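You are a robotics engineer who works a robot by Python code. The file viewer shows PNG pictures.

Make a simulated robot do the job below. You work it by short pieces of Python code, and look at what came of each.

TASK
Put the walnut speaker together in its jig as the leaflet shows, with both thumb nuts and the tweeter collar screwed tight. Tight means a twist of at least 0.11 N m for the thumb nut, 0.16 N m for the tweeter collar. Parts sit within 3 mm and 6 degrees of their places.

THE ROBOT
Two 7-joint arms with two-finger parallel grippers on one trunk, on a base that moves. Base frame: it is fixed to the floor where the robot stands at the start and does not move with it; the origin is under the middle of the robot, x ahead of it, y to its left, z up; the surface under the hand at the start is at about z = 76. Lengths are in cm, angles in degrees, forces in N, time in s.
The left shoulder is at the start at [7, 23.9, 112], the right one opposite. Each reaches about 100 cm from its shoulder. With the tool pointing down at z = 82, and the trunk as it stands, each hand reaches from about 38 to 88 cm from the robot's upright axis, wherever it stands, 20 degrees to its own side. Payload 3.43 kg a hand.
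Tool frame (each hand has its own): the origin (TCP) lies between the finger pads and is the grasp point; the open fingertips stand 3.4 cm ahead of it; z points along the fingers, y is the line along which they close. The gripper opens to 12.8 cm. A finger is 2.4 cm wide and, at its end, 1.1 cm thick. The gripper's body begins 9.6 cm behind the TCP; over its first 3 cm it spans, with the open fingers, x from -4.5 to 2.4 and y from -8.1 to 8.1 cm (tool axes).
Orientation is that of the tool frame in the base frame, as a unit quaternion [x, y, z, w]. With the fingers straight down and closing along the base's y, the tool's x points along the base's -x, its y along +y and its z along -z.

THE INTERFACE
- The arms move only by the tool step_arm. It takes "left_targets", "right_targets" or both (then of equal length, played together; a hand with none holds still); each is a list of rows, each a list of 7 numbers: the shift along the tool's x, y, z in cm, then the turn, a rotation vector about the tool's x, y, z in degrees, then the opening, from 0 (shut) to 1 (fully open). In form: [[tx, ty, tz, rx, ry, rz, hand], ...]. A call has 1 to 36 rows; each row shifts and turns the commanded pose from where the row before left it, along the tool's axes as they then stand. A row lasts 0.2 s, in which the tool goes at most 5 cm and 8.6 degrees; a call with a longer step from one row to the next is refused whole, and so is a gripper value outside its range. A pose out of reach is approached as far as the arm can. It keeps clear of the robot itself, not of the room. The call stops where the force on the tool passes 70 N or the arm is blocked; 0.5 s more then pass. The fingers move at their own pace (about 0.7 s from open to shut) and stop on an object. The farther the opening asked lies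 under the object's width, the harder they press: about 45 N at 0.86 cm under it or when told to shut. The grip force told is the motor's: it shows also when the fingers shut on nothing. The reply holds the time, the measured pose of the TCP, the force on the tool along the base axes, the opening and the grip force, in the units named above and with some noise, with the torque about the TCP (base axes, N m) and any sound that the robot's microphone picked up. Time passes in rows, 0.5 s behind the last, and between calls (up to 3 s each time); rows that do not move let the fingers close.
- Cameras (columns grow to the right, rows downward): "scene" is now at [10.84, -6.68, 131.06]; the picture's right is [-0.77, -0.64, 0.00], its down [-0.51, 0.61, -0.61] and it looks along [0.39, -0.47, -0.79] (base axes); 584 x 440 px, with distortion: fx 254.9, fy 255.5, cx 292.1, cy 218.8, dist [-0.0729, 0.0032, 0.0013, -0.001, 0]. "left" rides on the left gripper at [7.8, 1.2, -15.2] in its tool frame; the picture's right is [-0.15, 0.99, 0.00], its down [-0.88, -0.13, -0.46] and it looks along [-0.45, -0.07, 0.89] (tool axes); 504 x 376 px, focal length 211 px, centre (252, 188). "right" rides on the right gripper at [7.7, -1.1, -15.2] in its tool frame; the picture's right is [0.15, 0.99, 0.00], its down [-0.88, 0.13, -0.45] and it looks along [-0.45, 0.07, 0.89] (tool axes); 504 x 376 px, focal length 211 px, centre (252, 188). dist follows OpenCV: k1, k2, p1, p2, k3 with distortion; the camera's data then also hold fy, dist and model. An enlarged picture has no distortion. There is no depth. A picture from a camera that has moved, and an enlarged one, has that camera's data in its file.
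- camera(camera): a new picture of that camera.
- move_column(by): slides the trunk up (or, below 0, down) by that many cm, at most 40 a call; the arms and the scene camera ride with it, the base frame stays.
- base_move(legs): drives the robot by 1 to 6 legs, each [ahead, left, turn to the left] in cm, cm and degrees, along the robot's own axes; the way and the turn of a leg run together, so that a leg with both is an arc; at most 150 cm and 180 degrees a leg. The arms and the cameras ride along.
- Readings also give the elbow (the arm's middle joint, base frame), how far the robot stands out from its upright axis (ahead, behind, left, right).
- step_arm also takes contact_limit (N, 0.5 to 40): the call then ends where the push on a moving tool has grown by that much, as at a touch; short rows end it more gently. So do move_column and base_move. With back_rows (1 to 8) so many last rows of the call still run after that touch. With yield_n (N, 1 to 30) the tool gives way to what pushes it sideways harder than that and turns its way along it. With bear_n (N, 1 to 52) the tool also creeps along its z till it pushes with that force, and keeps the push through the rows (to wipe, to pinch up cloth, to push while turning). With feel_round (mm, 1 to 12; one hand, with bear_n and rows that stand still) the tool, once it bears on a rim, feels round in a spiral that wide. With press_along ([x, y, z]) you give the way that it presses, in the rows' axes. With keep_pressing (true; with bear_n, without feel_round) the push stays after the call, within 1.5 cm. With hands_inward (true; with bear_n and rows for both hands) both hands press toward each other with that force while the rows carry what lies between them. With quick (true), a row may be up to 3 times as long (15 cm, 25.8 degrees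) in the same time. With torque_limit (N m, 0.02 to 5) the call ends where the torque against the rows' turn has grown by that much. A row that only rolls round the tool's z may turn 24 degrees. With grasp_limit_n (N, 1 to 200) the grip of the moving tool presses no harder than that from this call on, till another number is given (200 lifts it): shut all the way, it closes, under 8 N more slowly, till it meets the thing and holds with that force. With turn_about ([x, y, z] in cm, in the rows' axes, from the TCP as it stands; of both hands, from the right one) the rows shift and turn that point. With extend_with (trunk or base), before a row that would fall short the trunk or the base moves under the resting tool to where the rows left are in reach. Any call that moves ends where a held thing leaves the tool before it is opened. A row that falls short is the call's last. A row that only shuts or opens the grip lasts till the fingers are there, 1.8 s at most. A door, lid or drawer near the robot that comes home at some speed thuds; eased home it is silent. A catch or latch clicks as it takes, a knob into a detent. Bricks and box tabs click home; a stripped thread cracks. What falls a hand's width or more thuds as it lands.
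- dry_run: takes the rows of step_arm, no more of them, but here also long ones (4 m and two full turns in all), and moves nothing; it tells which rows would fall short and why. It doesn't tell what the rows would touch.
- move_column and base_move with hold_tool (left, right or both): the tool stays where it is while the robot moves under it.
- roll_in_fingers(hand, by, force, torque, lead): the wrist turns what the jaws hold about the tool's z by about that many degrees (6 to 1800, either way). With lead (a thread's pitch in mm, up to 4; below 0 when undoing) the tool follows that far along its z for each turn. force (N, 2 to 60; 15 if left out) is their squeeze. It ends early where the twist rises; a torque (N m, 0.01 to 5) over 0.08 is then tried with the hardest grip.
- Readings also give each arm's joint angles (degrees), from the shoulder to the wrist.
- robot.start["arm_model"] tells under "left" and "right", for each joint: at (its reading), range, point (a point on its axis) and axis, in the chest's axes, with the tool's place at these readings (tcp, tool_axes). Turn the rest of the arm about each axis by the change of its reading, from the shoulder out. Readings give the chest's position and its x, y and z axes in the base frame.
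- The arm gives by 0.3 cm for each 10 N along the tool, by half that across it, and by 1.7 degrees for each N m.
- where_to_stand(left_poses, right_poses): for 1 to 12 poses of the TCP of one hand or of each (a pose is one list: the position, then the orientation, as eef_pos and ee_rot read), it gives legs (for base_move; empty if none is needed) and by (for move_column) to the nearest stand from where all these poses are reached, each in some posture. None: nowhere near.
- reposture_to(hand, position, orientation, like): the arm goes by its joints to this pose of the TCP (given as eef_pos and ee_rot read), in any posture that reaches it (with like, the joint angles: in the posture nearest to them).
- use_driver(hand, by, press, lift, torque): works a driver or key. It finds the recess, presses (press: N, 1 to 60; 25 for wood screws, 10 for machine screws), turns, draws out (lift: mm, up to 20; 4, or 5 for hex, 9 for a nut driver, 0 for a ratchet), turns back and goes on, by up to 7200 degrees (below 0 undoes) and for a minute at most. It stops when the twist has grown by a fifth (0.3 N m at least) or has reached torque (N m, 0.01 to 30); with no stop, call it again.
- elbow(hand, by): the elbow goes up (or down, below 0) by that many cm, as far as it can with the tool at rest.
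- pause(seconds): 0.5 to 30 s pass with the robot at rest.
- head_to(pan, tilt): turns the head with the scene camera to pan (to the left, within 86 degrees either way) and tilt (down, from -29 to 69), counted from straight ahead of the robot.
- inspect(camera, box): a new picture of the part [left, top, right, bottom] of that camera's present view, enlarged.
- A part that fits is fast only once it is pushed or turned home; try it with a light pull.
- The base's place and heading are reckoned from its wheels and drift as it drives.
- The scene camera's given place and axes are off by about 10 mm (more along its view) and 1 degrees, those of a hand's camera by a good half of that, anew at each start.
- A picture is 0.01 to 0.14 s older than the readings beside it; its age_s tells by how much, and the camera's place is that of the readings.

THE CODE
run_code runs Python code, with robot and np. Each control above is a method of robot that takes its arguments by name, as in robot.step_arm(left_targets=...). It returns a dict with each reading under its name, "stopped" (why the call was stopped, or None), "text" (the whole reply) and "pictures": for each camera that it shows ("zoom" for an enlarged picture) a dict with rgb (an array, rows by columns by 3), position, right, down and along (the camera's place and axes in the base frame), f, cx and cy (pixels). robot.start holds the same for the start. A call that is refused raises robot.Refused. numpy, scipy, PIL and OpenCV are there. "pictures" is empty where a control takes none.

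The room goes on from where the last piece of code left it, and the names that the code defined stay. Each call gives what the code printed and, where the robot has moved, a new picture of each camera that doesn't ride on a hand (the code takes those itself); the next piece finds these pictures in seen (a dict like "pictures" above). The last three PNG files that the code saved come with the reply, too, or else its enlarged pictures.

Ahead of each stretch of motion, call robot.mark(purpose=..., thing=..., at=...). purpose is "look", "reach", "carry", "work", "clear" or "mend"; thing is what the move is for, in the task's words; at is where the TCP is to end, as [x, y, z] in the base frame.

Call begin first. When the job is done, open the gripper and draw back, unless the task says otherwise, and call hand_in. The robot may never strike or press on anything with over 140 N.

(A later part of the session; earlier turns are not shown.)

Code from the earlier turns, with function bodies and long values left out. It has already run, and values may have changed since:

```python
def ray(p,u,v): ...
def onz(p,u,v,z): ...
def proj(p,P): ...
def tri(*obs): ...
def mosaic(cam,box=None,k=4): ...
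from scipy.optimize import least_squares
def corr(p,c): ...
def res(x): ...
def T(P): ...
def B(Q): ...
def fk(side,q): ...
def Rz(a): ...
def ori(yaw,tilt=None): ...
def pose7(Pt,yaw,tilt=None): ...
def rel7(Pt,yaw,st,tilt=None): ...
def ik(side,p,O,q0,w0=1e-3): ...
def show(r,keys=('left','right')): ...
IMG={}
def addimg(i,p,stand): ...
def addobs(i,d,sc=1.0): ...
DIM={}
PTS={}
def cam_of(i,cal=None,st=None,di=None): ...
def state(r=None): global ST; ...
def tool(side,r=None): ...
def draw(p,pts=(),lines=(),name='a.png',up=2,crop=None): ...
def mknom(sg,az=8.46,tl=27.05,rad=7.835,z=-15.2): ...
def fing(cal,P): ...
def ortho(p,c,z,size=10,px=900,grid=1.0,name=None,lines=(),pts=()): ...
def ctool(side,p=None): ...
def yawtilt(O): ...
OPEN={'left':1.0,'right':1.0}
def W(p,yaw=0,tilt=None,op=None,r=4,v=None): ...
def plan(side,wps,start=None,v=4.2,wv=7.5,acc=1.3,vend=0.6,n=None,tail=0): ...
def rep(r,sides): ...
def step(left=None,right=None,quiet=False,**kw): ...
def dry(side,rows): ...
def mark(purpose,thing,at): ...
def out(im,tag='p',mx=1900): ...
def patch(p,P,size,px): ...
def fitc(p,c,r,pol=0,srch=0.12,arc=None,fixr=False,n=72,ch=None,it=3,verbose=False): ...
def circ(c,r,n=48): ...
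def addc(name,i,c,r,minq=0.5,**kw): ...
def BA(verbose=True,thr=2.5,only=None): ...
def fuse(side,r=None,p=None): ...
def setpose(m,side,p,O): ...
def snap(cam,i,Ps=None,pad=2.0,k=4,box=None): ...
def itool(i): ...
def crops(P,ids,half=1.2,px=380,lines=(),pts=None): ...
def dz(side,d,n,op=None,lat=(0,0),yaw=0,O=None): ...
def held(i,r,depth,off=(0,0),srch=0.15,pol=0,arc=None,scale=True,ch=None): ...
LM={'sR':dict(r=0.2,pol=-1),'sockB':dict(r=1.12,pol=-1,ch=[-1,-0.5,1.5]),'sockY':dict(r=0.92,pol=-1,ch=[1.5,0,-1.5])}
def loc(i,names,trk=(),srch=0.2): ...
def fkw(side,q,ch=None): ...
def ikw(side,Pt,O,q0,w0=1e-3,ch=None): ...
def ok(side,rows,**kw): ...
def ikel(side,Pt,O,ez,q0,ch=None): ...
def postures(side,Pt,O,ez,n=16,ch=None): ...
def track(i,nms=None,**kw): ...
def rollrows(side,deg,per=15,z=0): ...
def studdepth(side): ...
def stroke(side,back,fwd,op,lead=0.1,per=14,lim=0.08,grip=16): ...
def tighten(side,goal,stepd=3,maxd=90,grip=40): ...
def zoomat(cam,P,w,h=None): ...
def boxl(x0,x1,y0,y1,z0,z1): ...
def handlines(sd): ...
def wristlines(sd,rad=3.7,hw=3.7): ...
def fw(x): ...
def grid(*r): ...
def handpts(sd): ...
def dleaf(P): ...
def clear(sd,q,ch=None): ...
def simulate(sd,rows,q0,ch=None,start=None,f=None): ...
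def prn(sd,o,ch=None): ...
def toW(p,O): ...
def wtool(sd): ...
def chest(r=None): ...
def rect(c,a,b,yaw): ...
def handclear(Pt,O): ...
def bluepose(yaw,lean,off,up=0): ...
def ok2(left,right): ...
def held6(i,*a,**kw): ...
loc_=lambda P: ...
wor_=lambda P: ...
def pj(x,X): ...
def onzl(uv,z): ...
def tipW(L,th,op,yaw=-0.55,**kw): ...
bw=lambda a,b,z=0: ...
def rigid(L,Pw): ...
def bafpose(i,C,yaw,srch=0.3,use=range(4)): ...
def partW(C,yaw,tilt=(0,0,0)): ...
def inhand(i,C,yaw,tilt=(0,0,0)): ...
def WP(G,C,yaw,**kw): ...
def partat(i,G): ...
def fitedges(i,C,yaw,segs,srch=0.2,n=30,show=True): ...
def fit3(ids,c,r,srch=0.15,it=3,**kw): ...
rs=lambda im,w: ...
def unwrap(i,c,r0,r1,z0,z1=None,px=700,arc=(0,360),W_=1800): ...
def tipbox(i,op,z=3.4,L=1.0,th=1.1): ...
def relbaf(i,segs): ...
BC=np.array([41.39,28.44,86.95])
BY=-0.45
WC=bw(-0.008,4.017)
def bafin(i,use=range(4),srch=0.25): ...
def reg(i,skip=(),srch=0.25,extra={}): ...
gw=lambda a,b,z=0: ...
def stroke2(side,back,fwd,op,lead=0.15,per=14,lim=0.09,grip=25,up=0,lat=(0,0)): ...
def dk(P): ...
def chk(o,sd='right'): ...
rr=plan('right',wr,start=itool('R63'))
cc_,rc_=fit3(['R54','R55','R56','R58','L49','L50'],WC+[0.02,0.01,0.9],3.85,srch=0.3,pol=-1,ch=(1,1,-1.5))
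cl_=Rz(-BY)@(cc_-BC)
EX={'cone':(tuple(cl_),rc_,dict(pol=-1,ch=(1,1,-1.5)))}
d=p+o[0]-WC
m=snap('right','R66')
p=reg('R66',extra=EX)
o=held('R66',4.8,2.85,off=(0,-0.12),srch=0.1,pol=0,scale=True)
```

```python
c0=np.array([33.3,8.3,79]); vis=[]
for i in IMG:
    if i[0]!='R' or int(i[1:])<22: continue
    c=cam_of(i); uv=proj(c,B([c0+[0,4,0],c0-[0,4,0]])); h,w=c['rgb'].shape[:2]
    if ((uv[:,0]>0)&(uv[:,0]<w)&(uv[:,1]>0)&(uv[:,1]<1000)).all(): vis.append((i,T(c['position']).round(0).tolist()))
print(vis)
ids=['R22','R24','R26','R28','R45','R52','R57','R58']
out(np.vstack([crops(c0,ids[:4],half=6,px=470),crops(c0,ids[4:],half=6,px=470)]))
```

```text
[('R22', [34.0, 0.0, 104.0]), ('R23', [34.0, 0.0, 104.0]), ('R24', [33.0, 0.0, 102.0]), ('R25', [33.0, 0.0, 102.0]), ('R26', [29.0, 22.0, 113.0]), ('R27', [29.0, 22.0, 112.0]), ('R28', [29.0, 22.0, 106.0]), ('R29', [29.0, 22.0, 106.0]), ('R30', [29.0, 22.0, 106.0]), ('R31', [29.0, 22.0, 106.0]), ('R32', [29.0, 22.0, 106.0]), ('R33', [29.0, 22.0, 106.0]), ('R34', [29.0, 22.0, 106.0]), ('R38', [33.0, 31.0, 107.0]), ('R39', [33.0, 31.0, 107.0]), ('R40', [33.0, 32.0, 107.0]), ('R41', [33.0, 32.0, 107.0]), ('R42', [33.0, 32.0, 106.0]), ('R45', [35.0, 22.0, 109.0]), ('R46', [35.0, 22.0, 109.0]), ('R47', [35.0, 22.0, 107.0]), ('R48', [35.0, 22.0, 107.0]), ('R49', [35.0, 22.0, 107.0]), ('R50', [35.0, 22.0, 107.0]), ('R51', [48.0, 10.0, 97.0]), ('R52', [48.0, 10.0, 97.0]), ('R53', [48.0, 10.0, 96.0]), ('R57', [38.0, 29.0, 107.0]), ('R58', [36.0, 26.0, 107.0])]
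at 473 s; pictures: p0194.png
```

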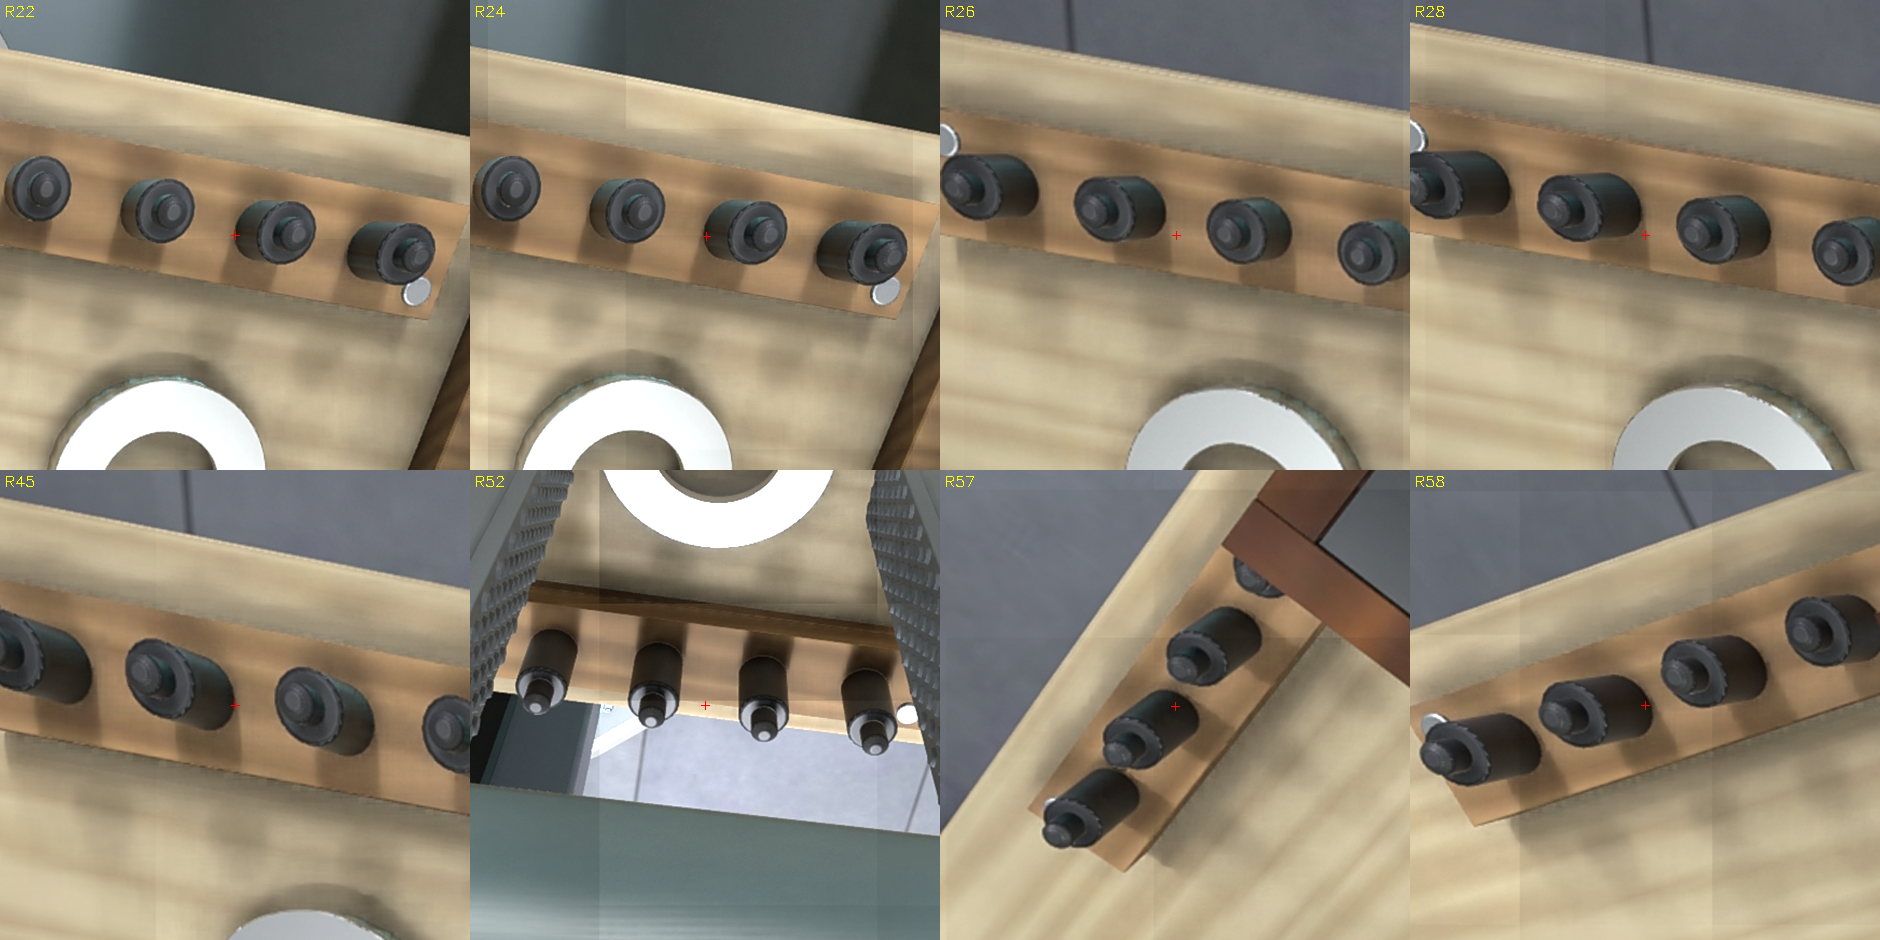

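```python
ids=['R22','R24','R28','R45','R52','R58']
ims=[ortho(cam_of(i),(33.3,8.3),79.6,size=12,px=630,grid=1) for i in ids]
ims=[np.clip(im_*1.5,0,255).astype(np.uint8) for im_ in ims]
out(np.vstack([np.hstack(ims[:3]),np.hstack(ims[3:])]))
```

```text
at 473 s; pictures: p0195.png
```

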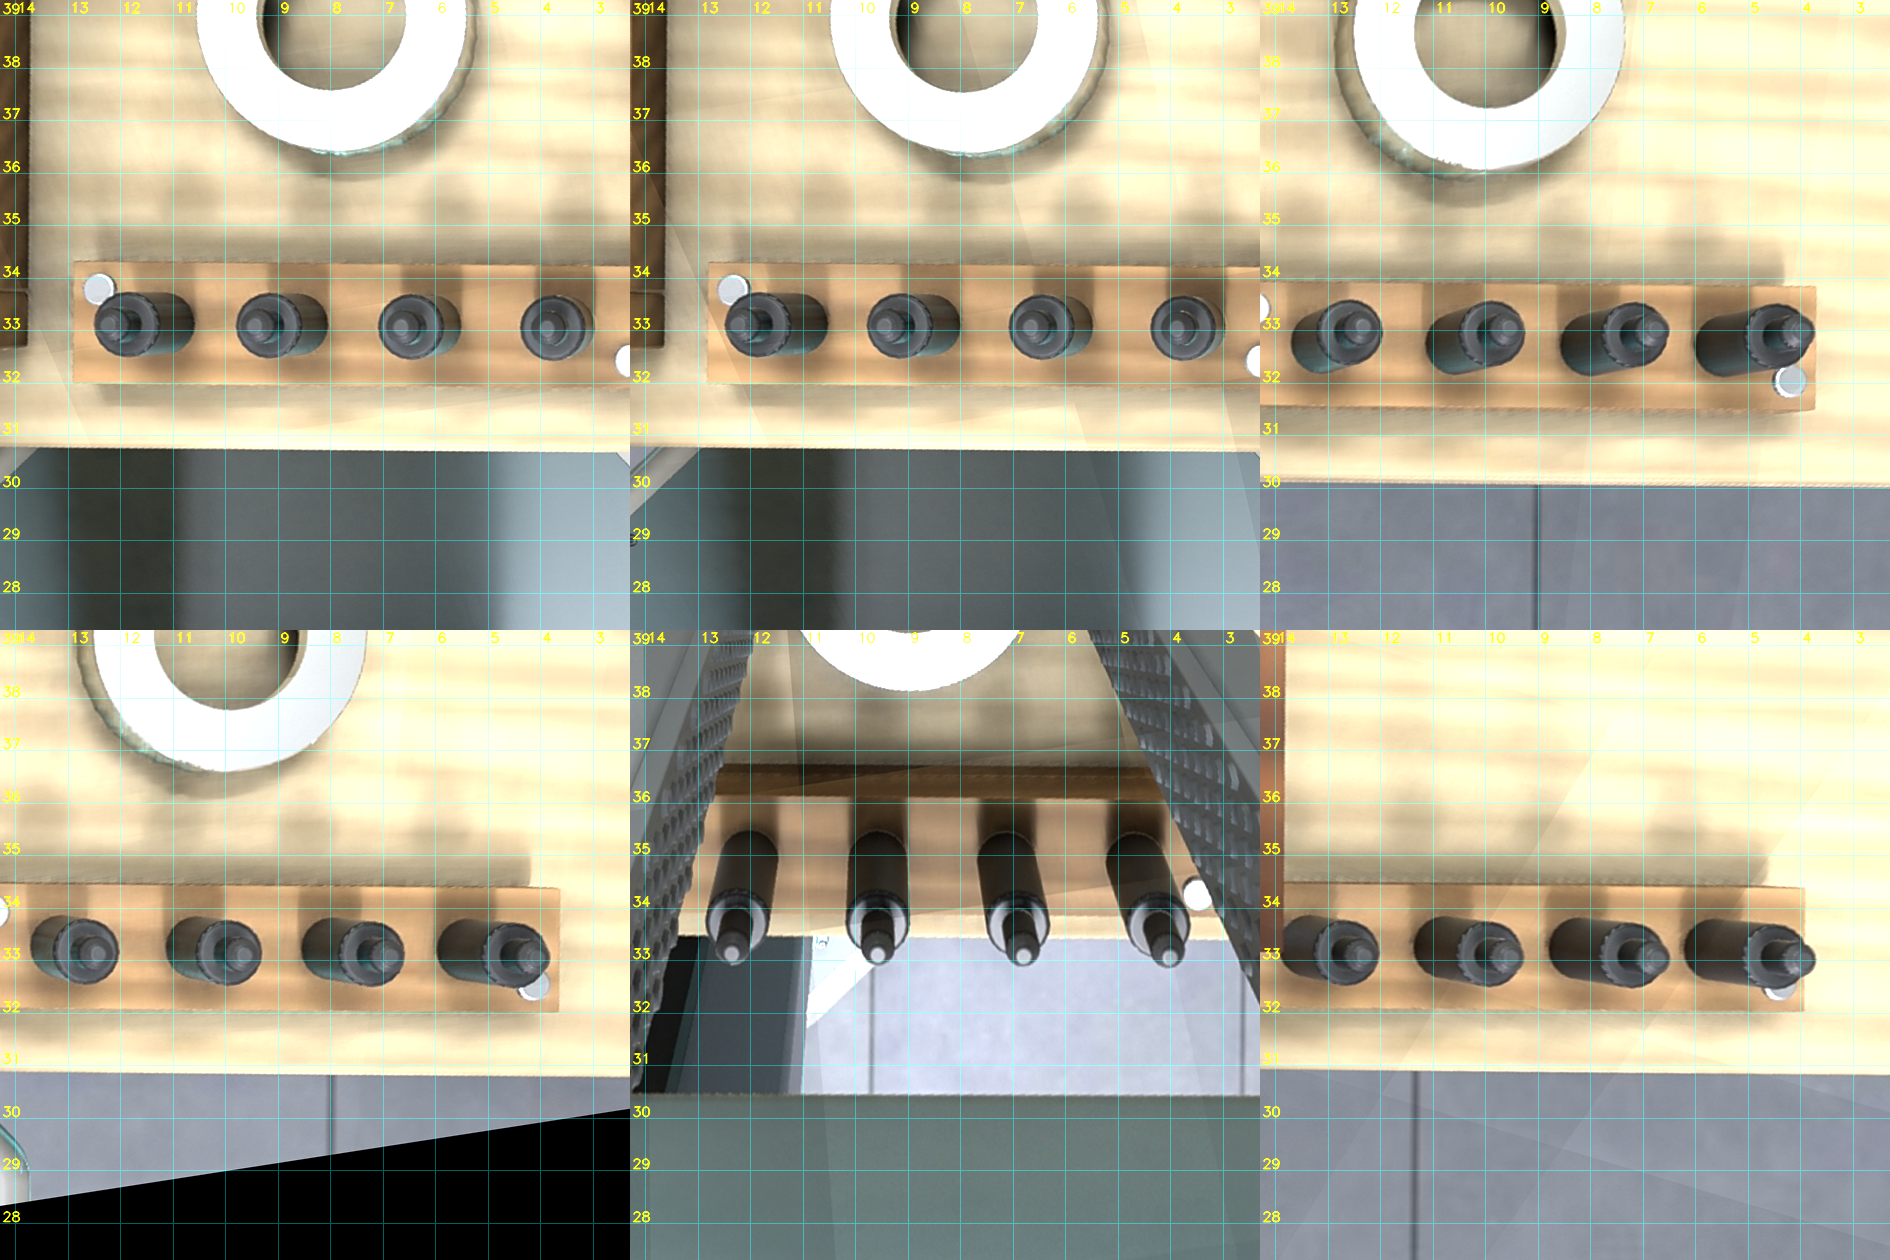

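```python
print(T(PTS['ps1']).round(2),T(PTS['ps2']).round(2)); print({k:LM[k] for k in('ps1','ps2','jsR') if k in LM})
PG=[]
for w_,u_ in[(33.12,12.28),(33.1,9.53),(33.07,6.78),(33.05,4.03)]:
    cs=[]
    A=np.zeros((3,3));b=np.zeros(3)
    for i in['R22','R24','R45','R52','R58','R28']:
        c=cam_of(i); g=T(onz(c,*proj(c,B([w_,u_,79.42]))[0],79.42))
        cc,rr,q=fitc(c,g,0.17,srch=0.13,pol=-1); o=T(c['position']); d=(cc-o)/np.linalg.norm(cc-o); cs.append((i,cc[:2].round(2).tolist(),round(float(rr),2),round(q,2)))
        if q>0.5 and abs(rr-0.17)<0.04: M=np.eye(3)-np.outer(d,d); A+=M;b+=M@o
    P=np.linalg.solve(A,b); PG.append(P); print(P.round(3),cs)
def pegl(P): return [circ(P,0.17,24),circ(P-[0,0,0.15],0.35,24),circ(P-[0,0,0.8],0.35,24),circ(P-[0,0,0.8],0.63,24),circ([P[0],P[1],76.75],0.63,24)]
out(np.vstack([crops(PG[2]-[0,0,1.2],['R52','R58','R57'],half=2.4,px=630,lines=pegl(PG[2])),crops(PG[2]-[0,0,1.2],['R22','R56','R45'],half=2.4,px=630,lines=pegl(PG[2]))]))
```

```text
[33.82 13.71 77.09] [32.32  2.52 77.08]
{}
[33.097 12.31  79.486] [('R22', [33.1, 12.33], 0.15, 1.0), ('R24', [33.1, 12.34], 0.15, 1.0), ('R45', [33.11, 12.37], 0.15, 1.0), ('R52', [33.07, 12.29], 0.27, 0.51), ('R58', [33.06, 12.22], 0.15, 1.0), ('R28', [33.11, 12.26], 0.15, 0.99)]
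[33.08   9.519 79.443] [('R22', [33.08, 9.52], 0.15, 1.0), ('R24', [33.08, 9.53], 0.15, 1.0), ('R45', [33.09, 9.56], 0.15, 1.0), ('R52', [33.13, 9.57], 0.27, 0.69), ('R58', [33.07, 9.53], 0.26, 0.68), ('R28', [33.08, 9.45], 0.15, 1.0)]
[33.044  6.742 79.467] [('R22', [33.06, 6.71], 0.15, 1.0), ('R24', [33.06, 6.72], 0.15, 1.0), ('R45', [33.06, 6.76], 0.15, 1.0), ('R52', [32.92, 6.77], 0.14, 1.0), ('R58', [33.03, 6.73], 0.27, 0.67), ('R28', [33.01, 6.77], 0.26, 0.62)]
[33.028  3.929 79.303] [('R22', [33.03, 3.91], 0.15, 1.0), ('R24', [33.03, 3.91], 0.15, 1.0), ('R45', [33.03, 4.0], 0.19, 0.75), ('R52', [33.06, 4.0], 0.29, 0.74), ('R58', [33.01, 3.91], 0.27, 0.82), ('R28', [33.02, 3.97], 0.26, 0.68)]
at 473 s; pictures: p0196.png
```

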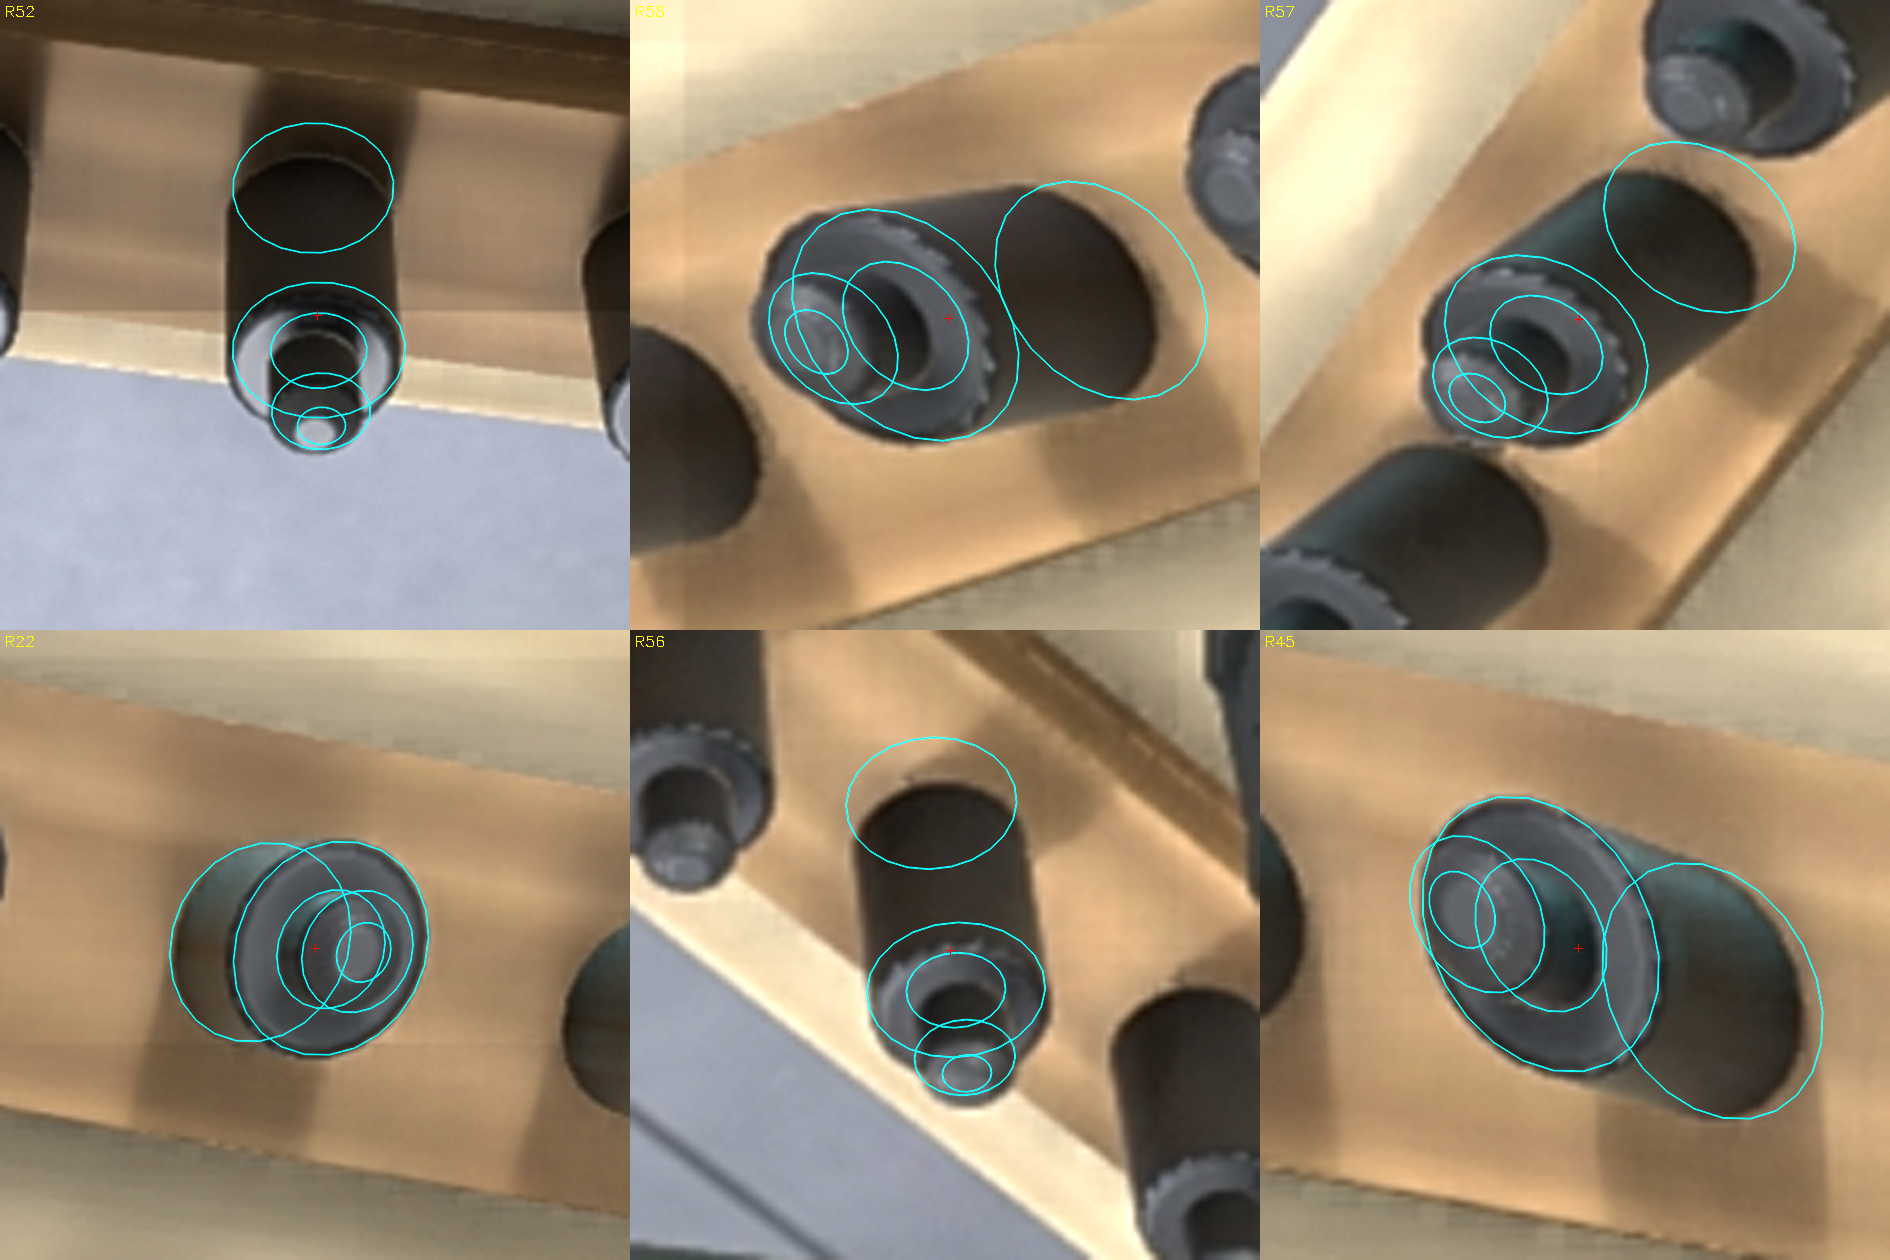

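```python
PG=np.array([[33.10,12.32,79.55],[33.08,9.53,79.55],[33.05,6.73,79.55],[33.02,3.93,79.55]])
def sdist(o): return [round(float(np.linalg.norm(p+[0,0,23.6]-[13.4,1.6,132])),1) for p,q,e in o]
OPEN['right']=1.0
wr=[W([41.4,32.4,93.4],89.3,op=12.0,r=2),W([39.5,17,93.4],90,op=3,r=4),W([36.2,12.6,89],90,op=2.4,r=3),W([33.2,12.32,85],90,r=1.5),W(PG[0]+[0,0,3.6],90)]
rr=[[0,0,0,0,0,0,1.0]]+plan('right',wr,start=itool('R66')); OPEN['right']=0
o=simulate('right',rr,ST['right_joint angles']); prn('right',o); print(sdist(o)); print([round(x[6]*12.8,1) for x in rr])
print(robot.dry_run(right_targets=rr)['text'][:400])
```

```text
[41.3 32.7 91.1] [65, 4, -104, 117, 61, -88, 25] 0.0 [ 52.   1. 118.] [31.4 39.4 40.4 42.8]
[41.3 32.6 92.3] [66, 4, -103, 118, 62, -89, 26] 0.0 [ 53.   1. 118.] [31.8 39.9 40.4 42.8]
[41.1 30.9 93.6] [67, 7, -102, 121, 63, -90, 26] 0.0 [ 53.  -1. 119.] [33.7 41.6 40.6 42.9]
[40.7 27.5 93.6] [68, 11, -103, 126, 62, -89, 27] 0.0 [ 53.  -4. 119.] [36.8 44.2 41.1 43.4]
[40.2 23.6 93.6] [68, 16, -104, 130, 60, -89, 26] 0.0 [ 52.  -8. 120.] [40.4 47.2 41.5 43.8]
[39.7 19.8 93.6] [68, 22, -106, 134, 58, -88, 25] 0.0 [ 51. -12. 120.] [44.  50.3 42.1 44.3]
[38.6 16.3 92.5] [67, 27, -108, 137, 55, -87, 24] 0.0 [ 49. -15. 120.] [47.3 53.2 43.2 45.4]
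[36.9 13.8 90.2] [64, 30, -112, 139, 49, -86, 23] 0.0 [ 47. -18. 119.] [49.7 55.4 44.9 47.2]
[35.1 12.7 87.8] [61, 32, -114, 138, 44, -85, 23] 0.0 [ 46. -19. 117.] [51.  56.5 46.7 48.9]
[33.6 12.5 85.9] [58, 32, -116, 137, 40, -85, 24] 0.0 [ 45. -19. 115.] [51.4 56.8 48.1 50.4]
[33.1 12.4 84.3] [57, 32, -117, 136, 38, -84, 23] 0.0 [ 44. -19. 114.] [51.5 56.7 48.7 50.9]
[33.  12.4 83.3] [56, 32, -118, 135, 37, -83, 23] 0.0 [ 44. -19. 114.] [51.4 56.4 48.7 51. ]
[45.2, 44.7, 42.9, 40.4, 37.7, 35.3, 33.2, 32.1, 31.9, 32.2, 33.0, 33.6]
[12.8, 12.4, 11.1, 9.0, 6.8, 4.6, 2.9, 2.5, 2.4, 2.4, 2.4, 2.4]
every row is in reach
at 473 s; pictures: scene
```

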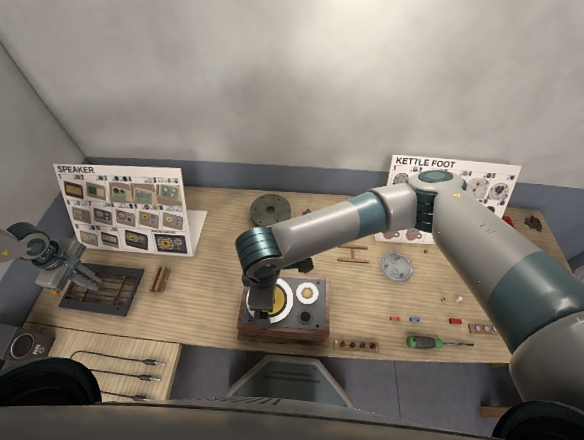

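```python
for k,v in enumerate([12.8,12.8,12.8,12.8,11,8,5,2.8,2.4,2.4,2.4,2.4]): rr[k][6]=v/12.8
mark('reach','grille peg',PG[0]+[0,0,2.25])
r=step(right=rr)
m=snap('right','R67'); print(T(itool('R67')[0])); out(m)
```

```text
t 476.4 stopped: None ["right joints allow a turn about the tool's z of: [210.0, -220.0]"] chest z 136.11
  right [33.4  12.53 83.18] yaw 89.84 tilt [-0.12  0.28] eef [33.45 12.42 83.24] F [-0.5  1.   0.5] M [-0.02  0.    0.02] op 5.1 g 0.0 q [56, 32, -117, 134, 38, -83, 22] elb [ 44. -19. 113.]
[33.10985674 12.56685217 83.21270756]
at 477 s; pictures: scene, p0197.png
```

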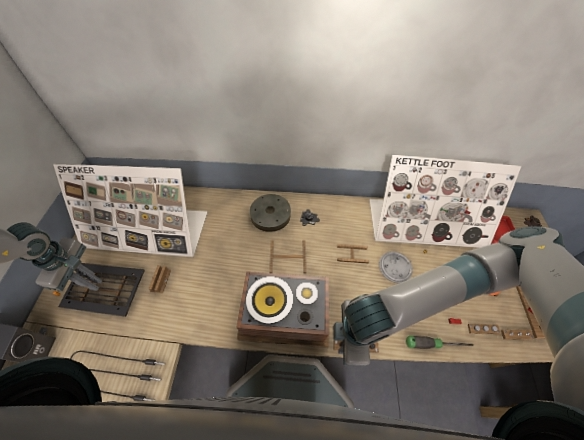

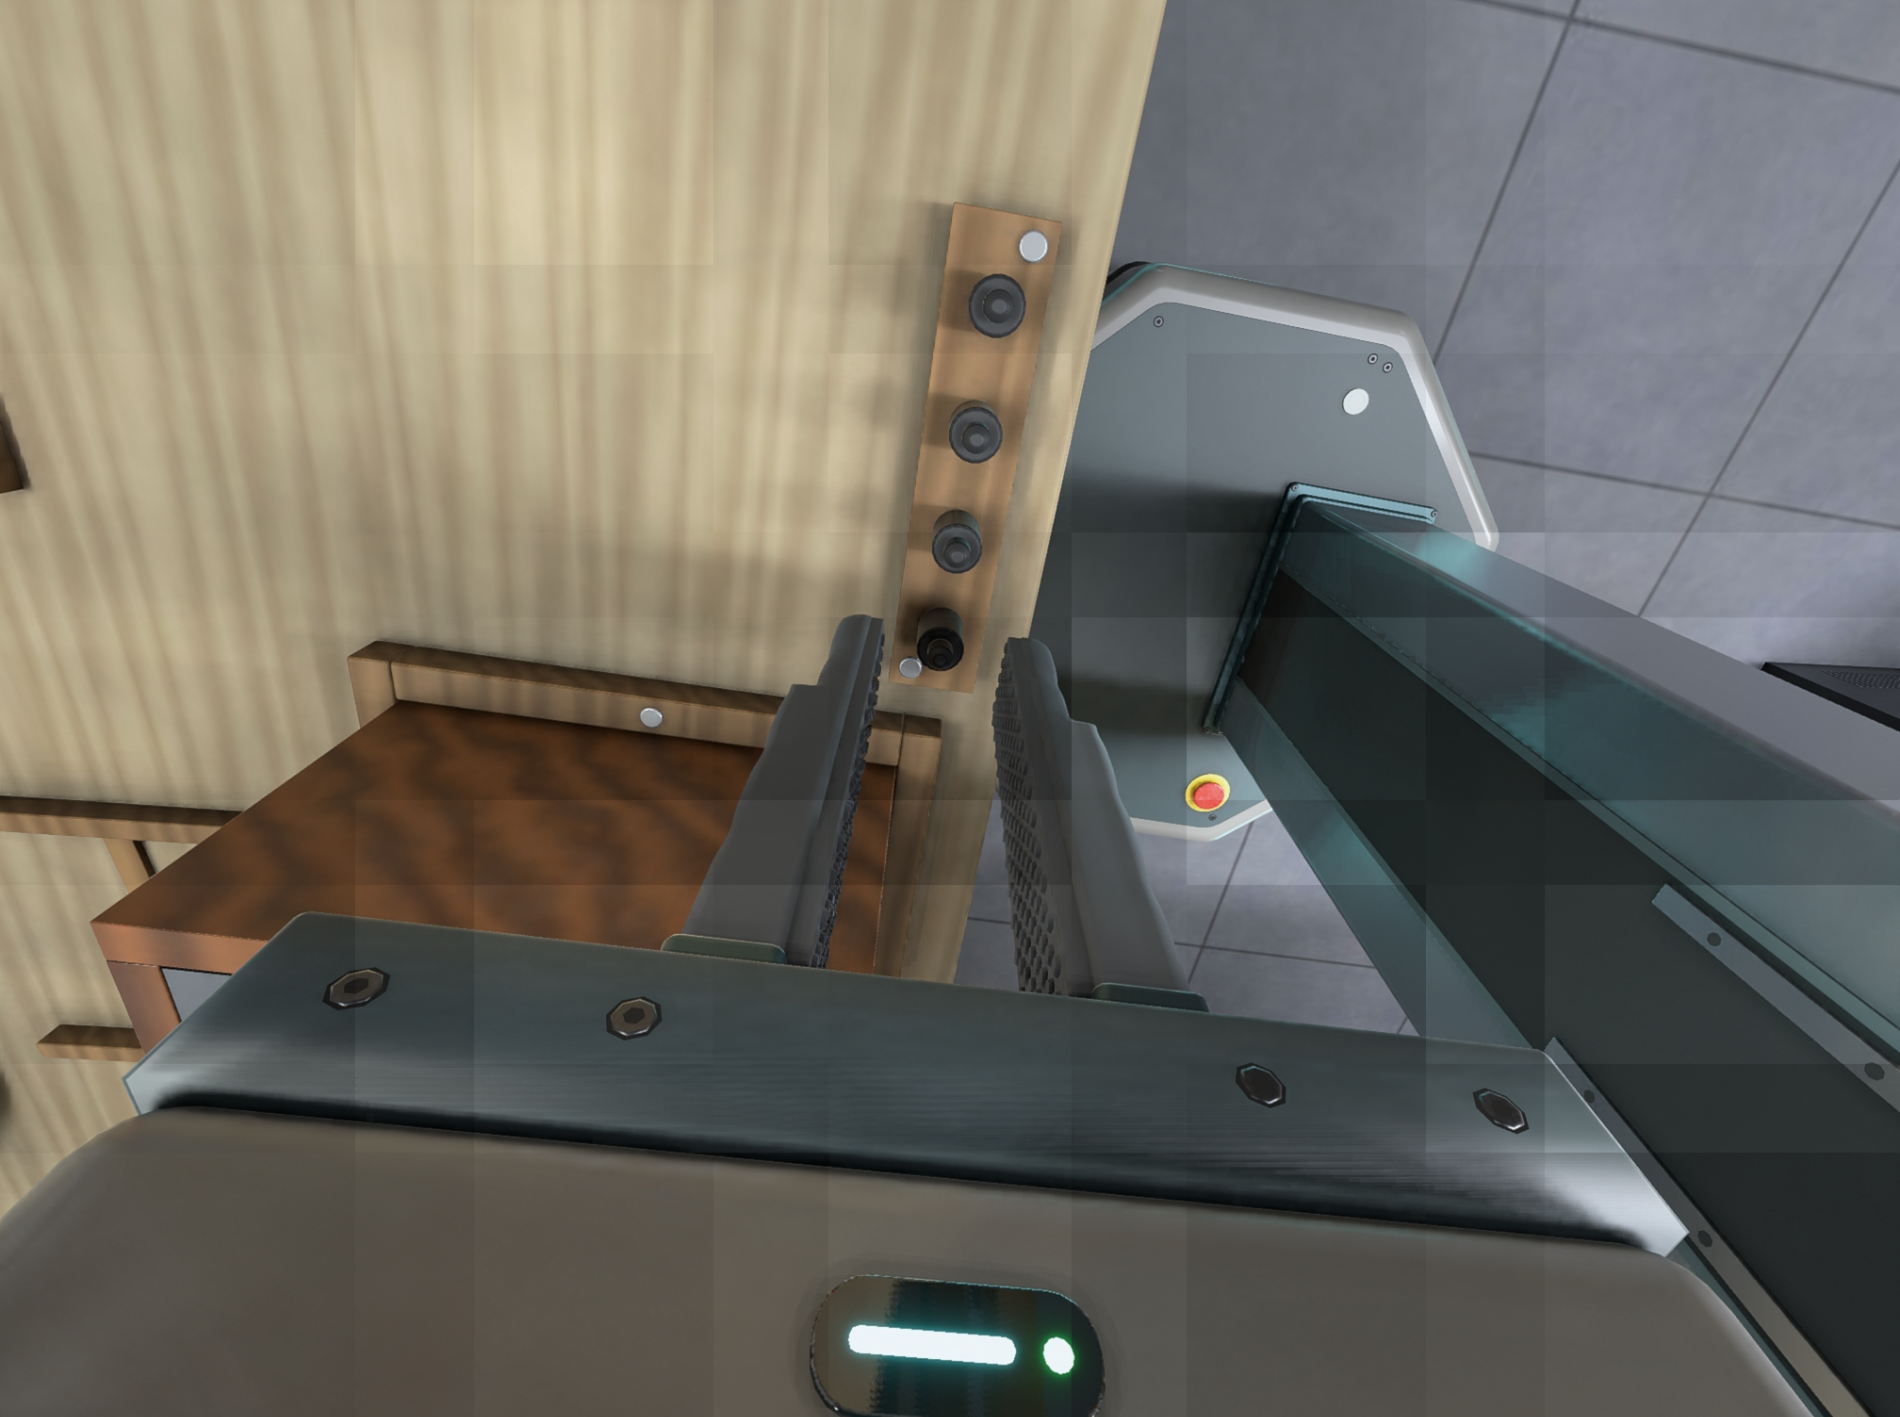

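```python
def regw(i,F,srch=0.2,rt=0.03,verbose=True):
    "fit picture i's pose to world circles F={name:(centre,r,kw)}"
    DIM.pop(i,None) if False else None
    c=cam_of(i); X=[];U=[];N=[]
    for n,(P,r0,kw) in F.items():
        cc,rr,q=fitc(c,P,r0,srch=min(srch,0.85*r0),**kw)
        if verbose>1: print(n,(cc-P).round(3),round(rr,3),round(q,2))
        if q>0.6 and abs(rr-r0)<rt: X.append(B(P)); U.append(proj(c,B(cc))[0]); N.append(n)
    X=np.array(X);U=np.array(U); sg_=np.array([.15]*6)
    fn=lambda d:np.r_[(proj(cam_of(i,di={i:d}),X)-U).ravel()/0.4,d/sg_]
    d=least_squares(fn,np.zeros(6)).x; DIM[i]=d; p,O=itool(i)
    print(i,N,'res px',np.abs(fn(d)[:-6]*0.4).max().round(1),'d',d.round(2),'tool',T(p).round(3),np.round(yawtilt(O)[0],2),yawtilt(O)[1][:2].round(2)); return T(p)
FS={n:(T(PTS[n]),0.33,dict(pol=-1,ch=(-0.5,0.5,1.5))) for n in('ps1','ps2','jsR')}
print(T(PTS['jsR']))
p=regw('R67',FS,srch=0.28,rt=0.06,verbose=2)
for P in PG:
    a=fitc(cam_of('R67'),P,0.15,srch=0.12,pol=-1); b=fitc(cam_of('R67'),P-[0,0,0.75],0.65,srch=0.12,pol=1,arc=(0,180)); print(a[0].round(3),round(a[1],3),a[2],b[0].round(3),round(b[1],3),b[2])
def pegl(P): return [circ(P,0.15,24),circ(P-[0,0,0.7],0.33,24),circ(P-[0,0,0.75],0.65,24),circ(P-[0,0,2.5],0.65,24)]
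out(np.hstack([crops(PG[k]-[0,0,1.0],['R67'],half=1.6,px=470,lines=pegl(PG[k])) for k in range(4)]))
```

```text
[41.32960979 16.28488624 77.31095481]
ps1 [0.006 0.112 0.   ] 0.324 0.93
ps2 [0.027 0.072 0.   ] 0.317 0.99
jsR [0.082 0.236 0.   ] 0.323 1.0
R67 ['ps1', 'ps2', 'jsR'] res px 1.1 d [-0.07 -0.09  0.1   0.09  0.21  0.26] tool [33.125 12.504 83.068] 89.93 [-0.26  0.54]
[33.123 12.265 79.55 ] 0.145 1.0 [33.122 12.274 78.8  ] 0.627 0.9722222222222222
[33.098  9.482 79.55 ] 0.147 1.0 [33.095  9.487 78.8  ] 0.635 1.0
[33.069  6.7   79.55 ] 0.147 1.0 [33.065  6.7   78.8  ] 0.639 1.0
[33.039  3.92  79.55 ] 0.147 1.0 [33.038  3.915 78.8  ] 0.64 0.9861111111111112
at 477 s; pictures: p0198.png
```

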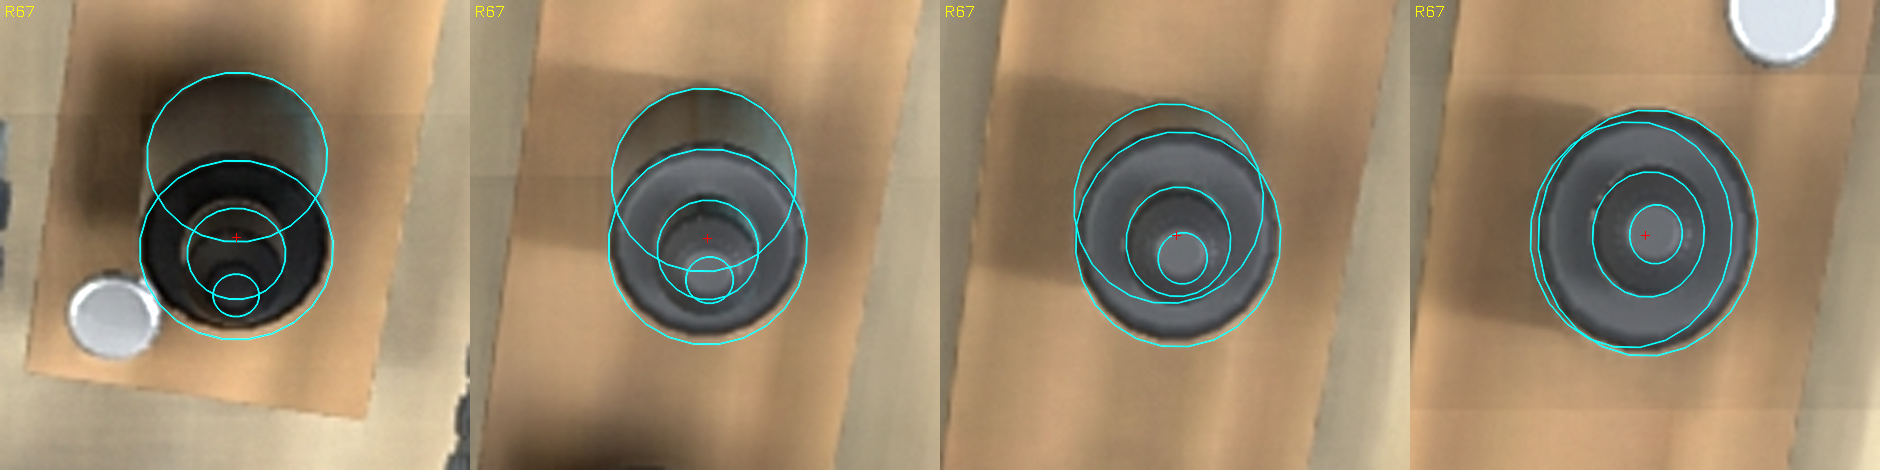

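```python
PG=np.array([[33.105,12.31,79.55],[33.08,9.515,79.55],[33.053,6.72,79.55],[33.025,3.925,79.55]])
def FP(ks): 
    F={n:(T(PTS[n]),0.32,dict(pol=-1,ch=(-0.5,0.5,1.5))) for n in('ps1','ps2')}
    for k in ks: F['top%d'%k]=(PG[k],0.147,dict(pol=-1)); F['sh%d'%k]=(PG[k]-[0,0,0.75],0.635,dict(pol=1,arc=(0,180)))
    return F
p=regw('R67',FP(range(4)),srch=0.15,verbose=2); p=regw('R67',FP(range(4)),srch=0.1,verbose=2); print(PG[0]-p)
```

```text
ps1 [-0.002 -0.031  0.   ] 0.32 0.94
ps2 [-0.004  0.005  0.   ] 0.316 0.94
top0 [ 0.019 -0.045  0.   ] 0.145 1.0
sh0 [ 0.017 -0.036  0.   ] 0.627 0.97
top1 [ 0.018 -0.033  0.   ] 0.147 1.0
sh1 [ 0.015 -0.027  0.   ] 0.634 1.0
top2 [ 0.016 -0.02   0.   ] 0.147 1.0
sh2 [ 0.012 -0.019  0.   ] 0.638 1.0
top3 [ 0.013 -0.006  0.   ] 0.147 1.0
sh3 [ 0.013 -0.01   0.   ] 0.64 0.99
R67 ['ps1', 'ps2', 'top0', 'sh0', 'top1', 'sh1', 'top2', 'sh2', 'top3', 'sh3'] res px 0.4 d [ 0.05 -0.02  0.04  0.19 -0.05  0.08] tool [33.088 12.514 83.145] 89.98 [-0.3   0.21]
ps1 [-0.006  0.01   0.   ] 0.32 0.99
ps2 [-0.004  0.004  0.   ] 0.317 0.96
top0 [-0.001 -0.005  0.   ] 0.146 1.0
sh0 [0.003 0.002 0.   ] 0.63 0.97
top1 [ 0.    -0.003  0.   ] 0.147 1.0
sh1 [0.002 0.    0.   ] 0.637 1.0
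top2 [ 0.    -0.002  0.   ] 0.147 1.0
sh2 [ 0.002 -0.002  0.   ] 0.64 1.0
top3 [0.    0.001 0.   ] 0.148 1.0
sh3 [ 0.004 -0.004  0.   ] 0.643 0.99
R67 ['ps1', 'ps2', 'top0', 'sh0', 'top1', 'sh1', 'top2', 'sh2', 'top3', 'sh3'] res px 0.4 d [ 0.05 -0.02  0.04  0.18 -0.05  0.08] tool [33.088 12.514 83.144] 89.99 [-0.3   0.21]
[ 0.01691445 -0.20420067 -3.59449105]
at 477 s; pictures: none, as the robot has not moved
```

```python
def nudge(side,i,d,yaw,op=None,v=0.5,fr=0.5,tilt=None,n=None):
    "from picture i's pose: sideways part within the first fr of the descent, ending level at yaw"
    p=T(itool(i)[0]); d=np.array(d,float)
    return plan(side,[W(p+[d[0],d[1],d[2]*fr],yaw,tilt,op=op,r=0.3,v=v),W(p+d,yaw,tilt,op=op,v=v)],start=itool(i),vend=0.3,n=n)
rr=nudge('right','R67',[0.015,-0.18,-1.42],90,op=2.0); print(len(rr))
r=step(right=ok('right',rr))
m=snap('right','R68'); p=regw('R68',FP(range(4)),srch=0.2); p=regw('R68',FP(range(4)),srch=0.1); print(PG[0]-p); out(crops(PG[0],['R68'],half=4,px=700))
```

```text
3
t 477.9 stopped: None ["right joints allow a turn about the tool's z of: [250.0, -220.0]"] chest z 136.11
  right [33.43 12.29 81.76] yaw 89.78 tilt [ 0.3  -0.05] eef [33.43 12.16 81.79] F [-0.  -0.2 -0.2] M [-0.04 -0.    0.03] op 1.96 g 0.0 q [54, 32, -117, 133, 36, -81, 21] elb [ 43. -19. 113.]
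R68 ['ps1', 'ps2', 'top0', 'sh0', 'top1', 'sh1', 'top2', 'sh2', 'top3', 'sh3'] res px 0.5 d [ 0.01  0.03 -0.02  0.2  -0.04 -0.06] tool [33.164 12.218 81.777] 90.01 [ 0.09 -0.09]
R68 ['ps1', 'ps2', 'top0', 'sh0', 'top1', 'sh1', 'top2', 'sh2', 'top3', 'sh3'] res px 0.4 d [ 0.01  0.03 -0.02  0.2  -0.04 -0.06] tool [33.164 12.217 81.778] 90.01 [ 0.09 -0.09]
[-0.05927312  0.09257658 -2.22825797]
at 478 s; pictures: scene, p0199.png
```

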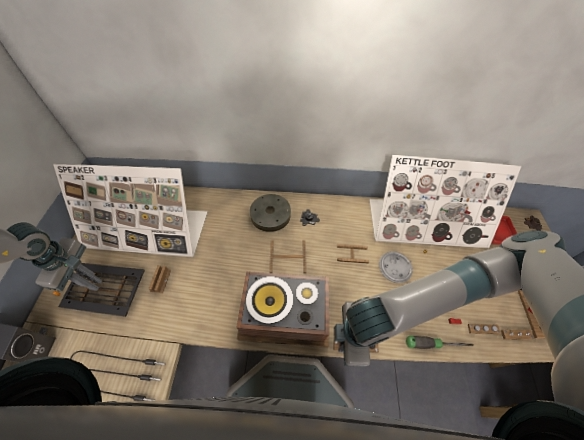

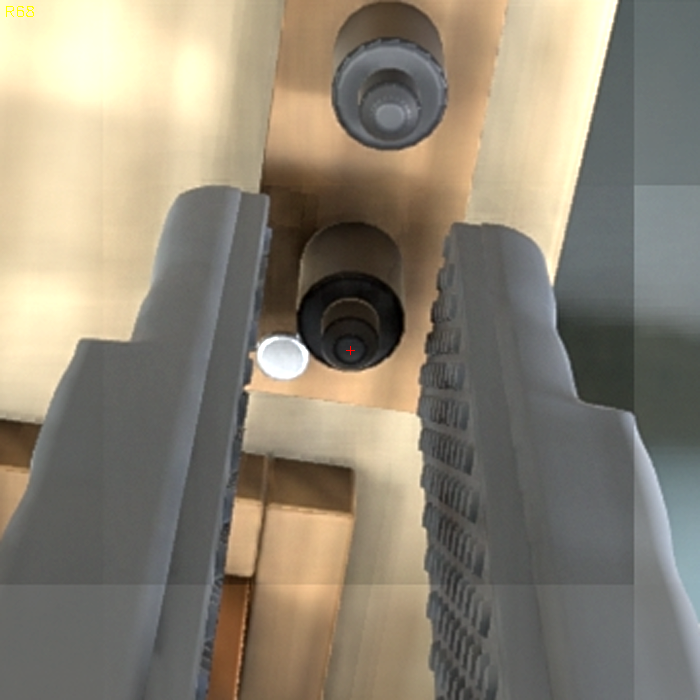

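```python
r=step(right=dz('right',0.07,1,lat=(-0.05,0.05))+[[0]*7],grasp_limit_n=25)
m=snap('right','R69'); p=regw('R69',FP(range(1,4)),srch=0.15); o=held('R69',0.147,p[2]-79.55,srch=0.13,pol=-1,scale=False); print(PG[0]-p)
out(crops(PG[0],['R69'],half=2.5,px=700,lines=pegl(PG[0])))
HB_=bw(5.6,8.5); print(HB_)
wr=[W(p+[0,0,2.0],90,r=0.7,v=1.0),W([37,12.8,89],90,r=3),W([41.5,14.5,95.3],90,r=3),W([46.8,36,95.3],90,r=1.5),W(HB_+[0,0,6.35],90)]
rr=plan('right',wr,start=itool('R69'))
o=simulate('right',rr,ST['right_joint angles']); prn('right',o); print(sdist(o)); ok('right',rr);
```

```text
t 479.7 stopped: None ["right joints allow a turn about the tool's z of: [250.0, -220.0]"] chest z 135.93
  right [33.32 12.38 81.73] yaw 89.77 tilt [0.52 0.32] eef [33.31 12.26 81.58] F [ 0.5  0.5 -0.5] M [ 0.   -0.05 -0.03] op 1.19 g 19.2 q [55, 32, -118, 133, 36, -81, 22] elb [ 43. -19. 113.]
R69 ['ps2', 'top1', 'sh1', 'top2', 'sh2', 'top3', 'sh3'] res px 0.4 d [-0.   -0.03 -0.03  0.14 -0.06 -0.08] tool [33.068 12.275 81.642] 90.02 [0.37 0.28]
held [-0.025  0.061 -2.092] r 0.144 q 1.0 scaled [-0.025  0.061 -2.092]
[ 0.03747009  0.03499528 -2.09158645]
[47.05658544 36.895756   86.95      ]
[32.9 12.4 82.7] [56, 32, -118, 134, 36, -82, 22] 0.0 [ 43. -19. 113.] [51.3 56.4 48.9 51.1]
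[33.  12.4 83.7] [56, 32, -117, 135, 37, -83, 23] 0.0 [ 44. -19. 114.] [51.5 56.6 48.8 51. ]
[33.8 12.5 85. ] [58, 32, -116, 136, 40, -84, 23] 0.0 [ 44. -19. 115.] [51.2 56.5 48.  50.2]
[35.4 12.7 87.3] [61, 32, -114, 137, 44, -84, 22] 0.0 [ 46. -19. 117.] [50.7 56.1 46.3 48.6]
[37.7 13.3 90.4] [65, 32, -111, 138, 50, -85, 21] 0.0 [ 47. -19. 119.] [50.  55.5 44.1 46.4]
[40.  14.2 93.6] [70, 31, -108, 138, 57, -85, 20] 0.0 [ 49. -18. 122.] [49.  54.6 41.8 44. ]
[41.8 17.1 95.5] [72, 27, -105, 135, 62, -86, 20] 0.0 [ 51. -15. 123.] [46.1 51.8 39.9 42.2]
[42.8 21.1 95.5] [72, 21, -103, 131, 64, -87, 21] 0.0 [ 52. -11. 123.] [42.1 48.2 38.9 41.2]
[43.8 25.  95.5] [72, 15, -102, 126, 66, -87, 21] 0.0 [ 53.  -7. 122.] [38.1 44.7 37.9 40.2]
[44.8 29.  95.5] [72, 10, -101, 120, 67, -87, 21] 0.0 [ 54.  -3. 122.] [34.2 41.3 36.9 39.2]
[45.7 32.5 95.5] [72, 6, -100, 115, 68, -87, 20] 0.0 [ 54.  -0. 122.] [30.7 38.3 36.1 38.3]
[46.3 35.2 95.5] [72, 2, -100, 111, 69, -87, 19] 0.0 [ 54.   2. 122.] [28.1 36.2 35.4 37.7]
[46.7 36.6 94.4] [71, 1, -100, 107, 68, -86, 18] 0.0 [ 54.   4. 121.] [26.5 34.6 35.  37.3]
[46.8 37.  93.5] [70, 0, -101, 106, 68, -86, 17] 0.0 [ 54.   4. 121.] [25.8 33.9 34.9 37.2]
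[34.0, 33.3, 32.9, 32.5, 32.4, 32.9, 34.9, 37.6, 40.5, 43.6, 46.5, 48.8, 50.3, 50.9]
at 480 s; pictures: scene, p0200.png
```

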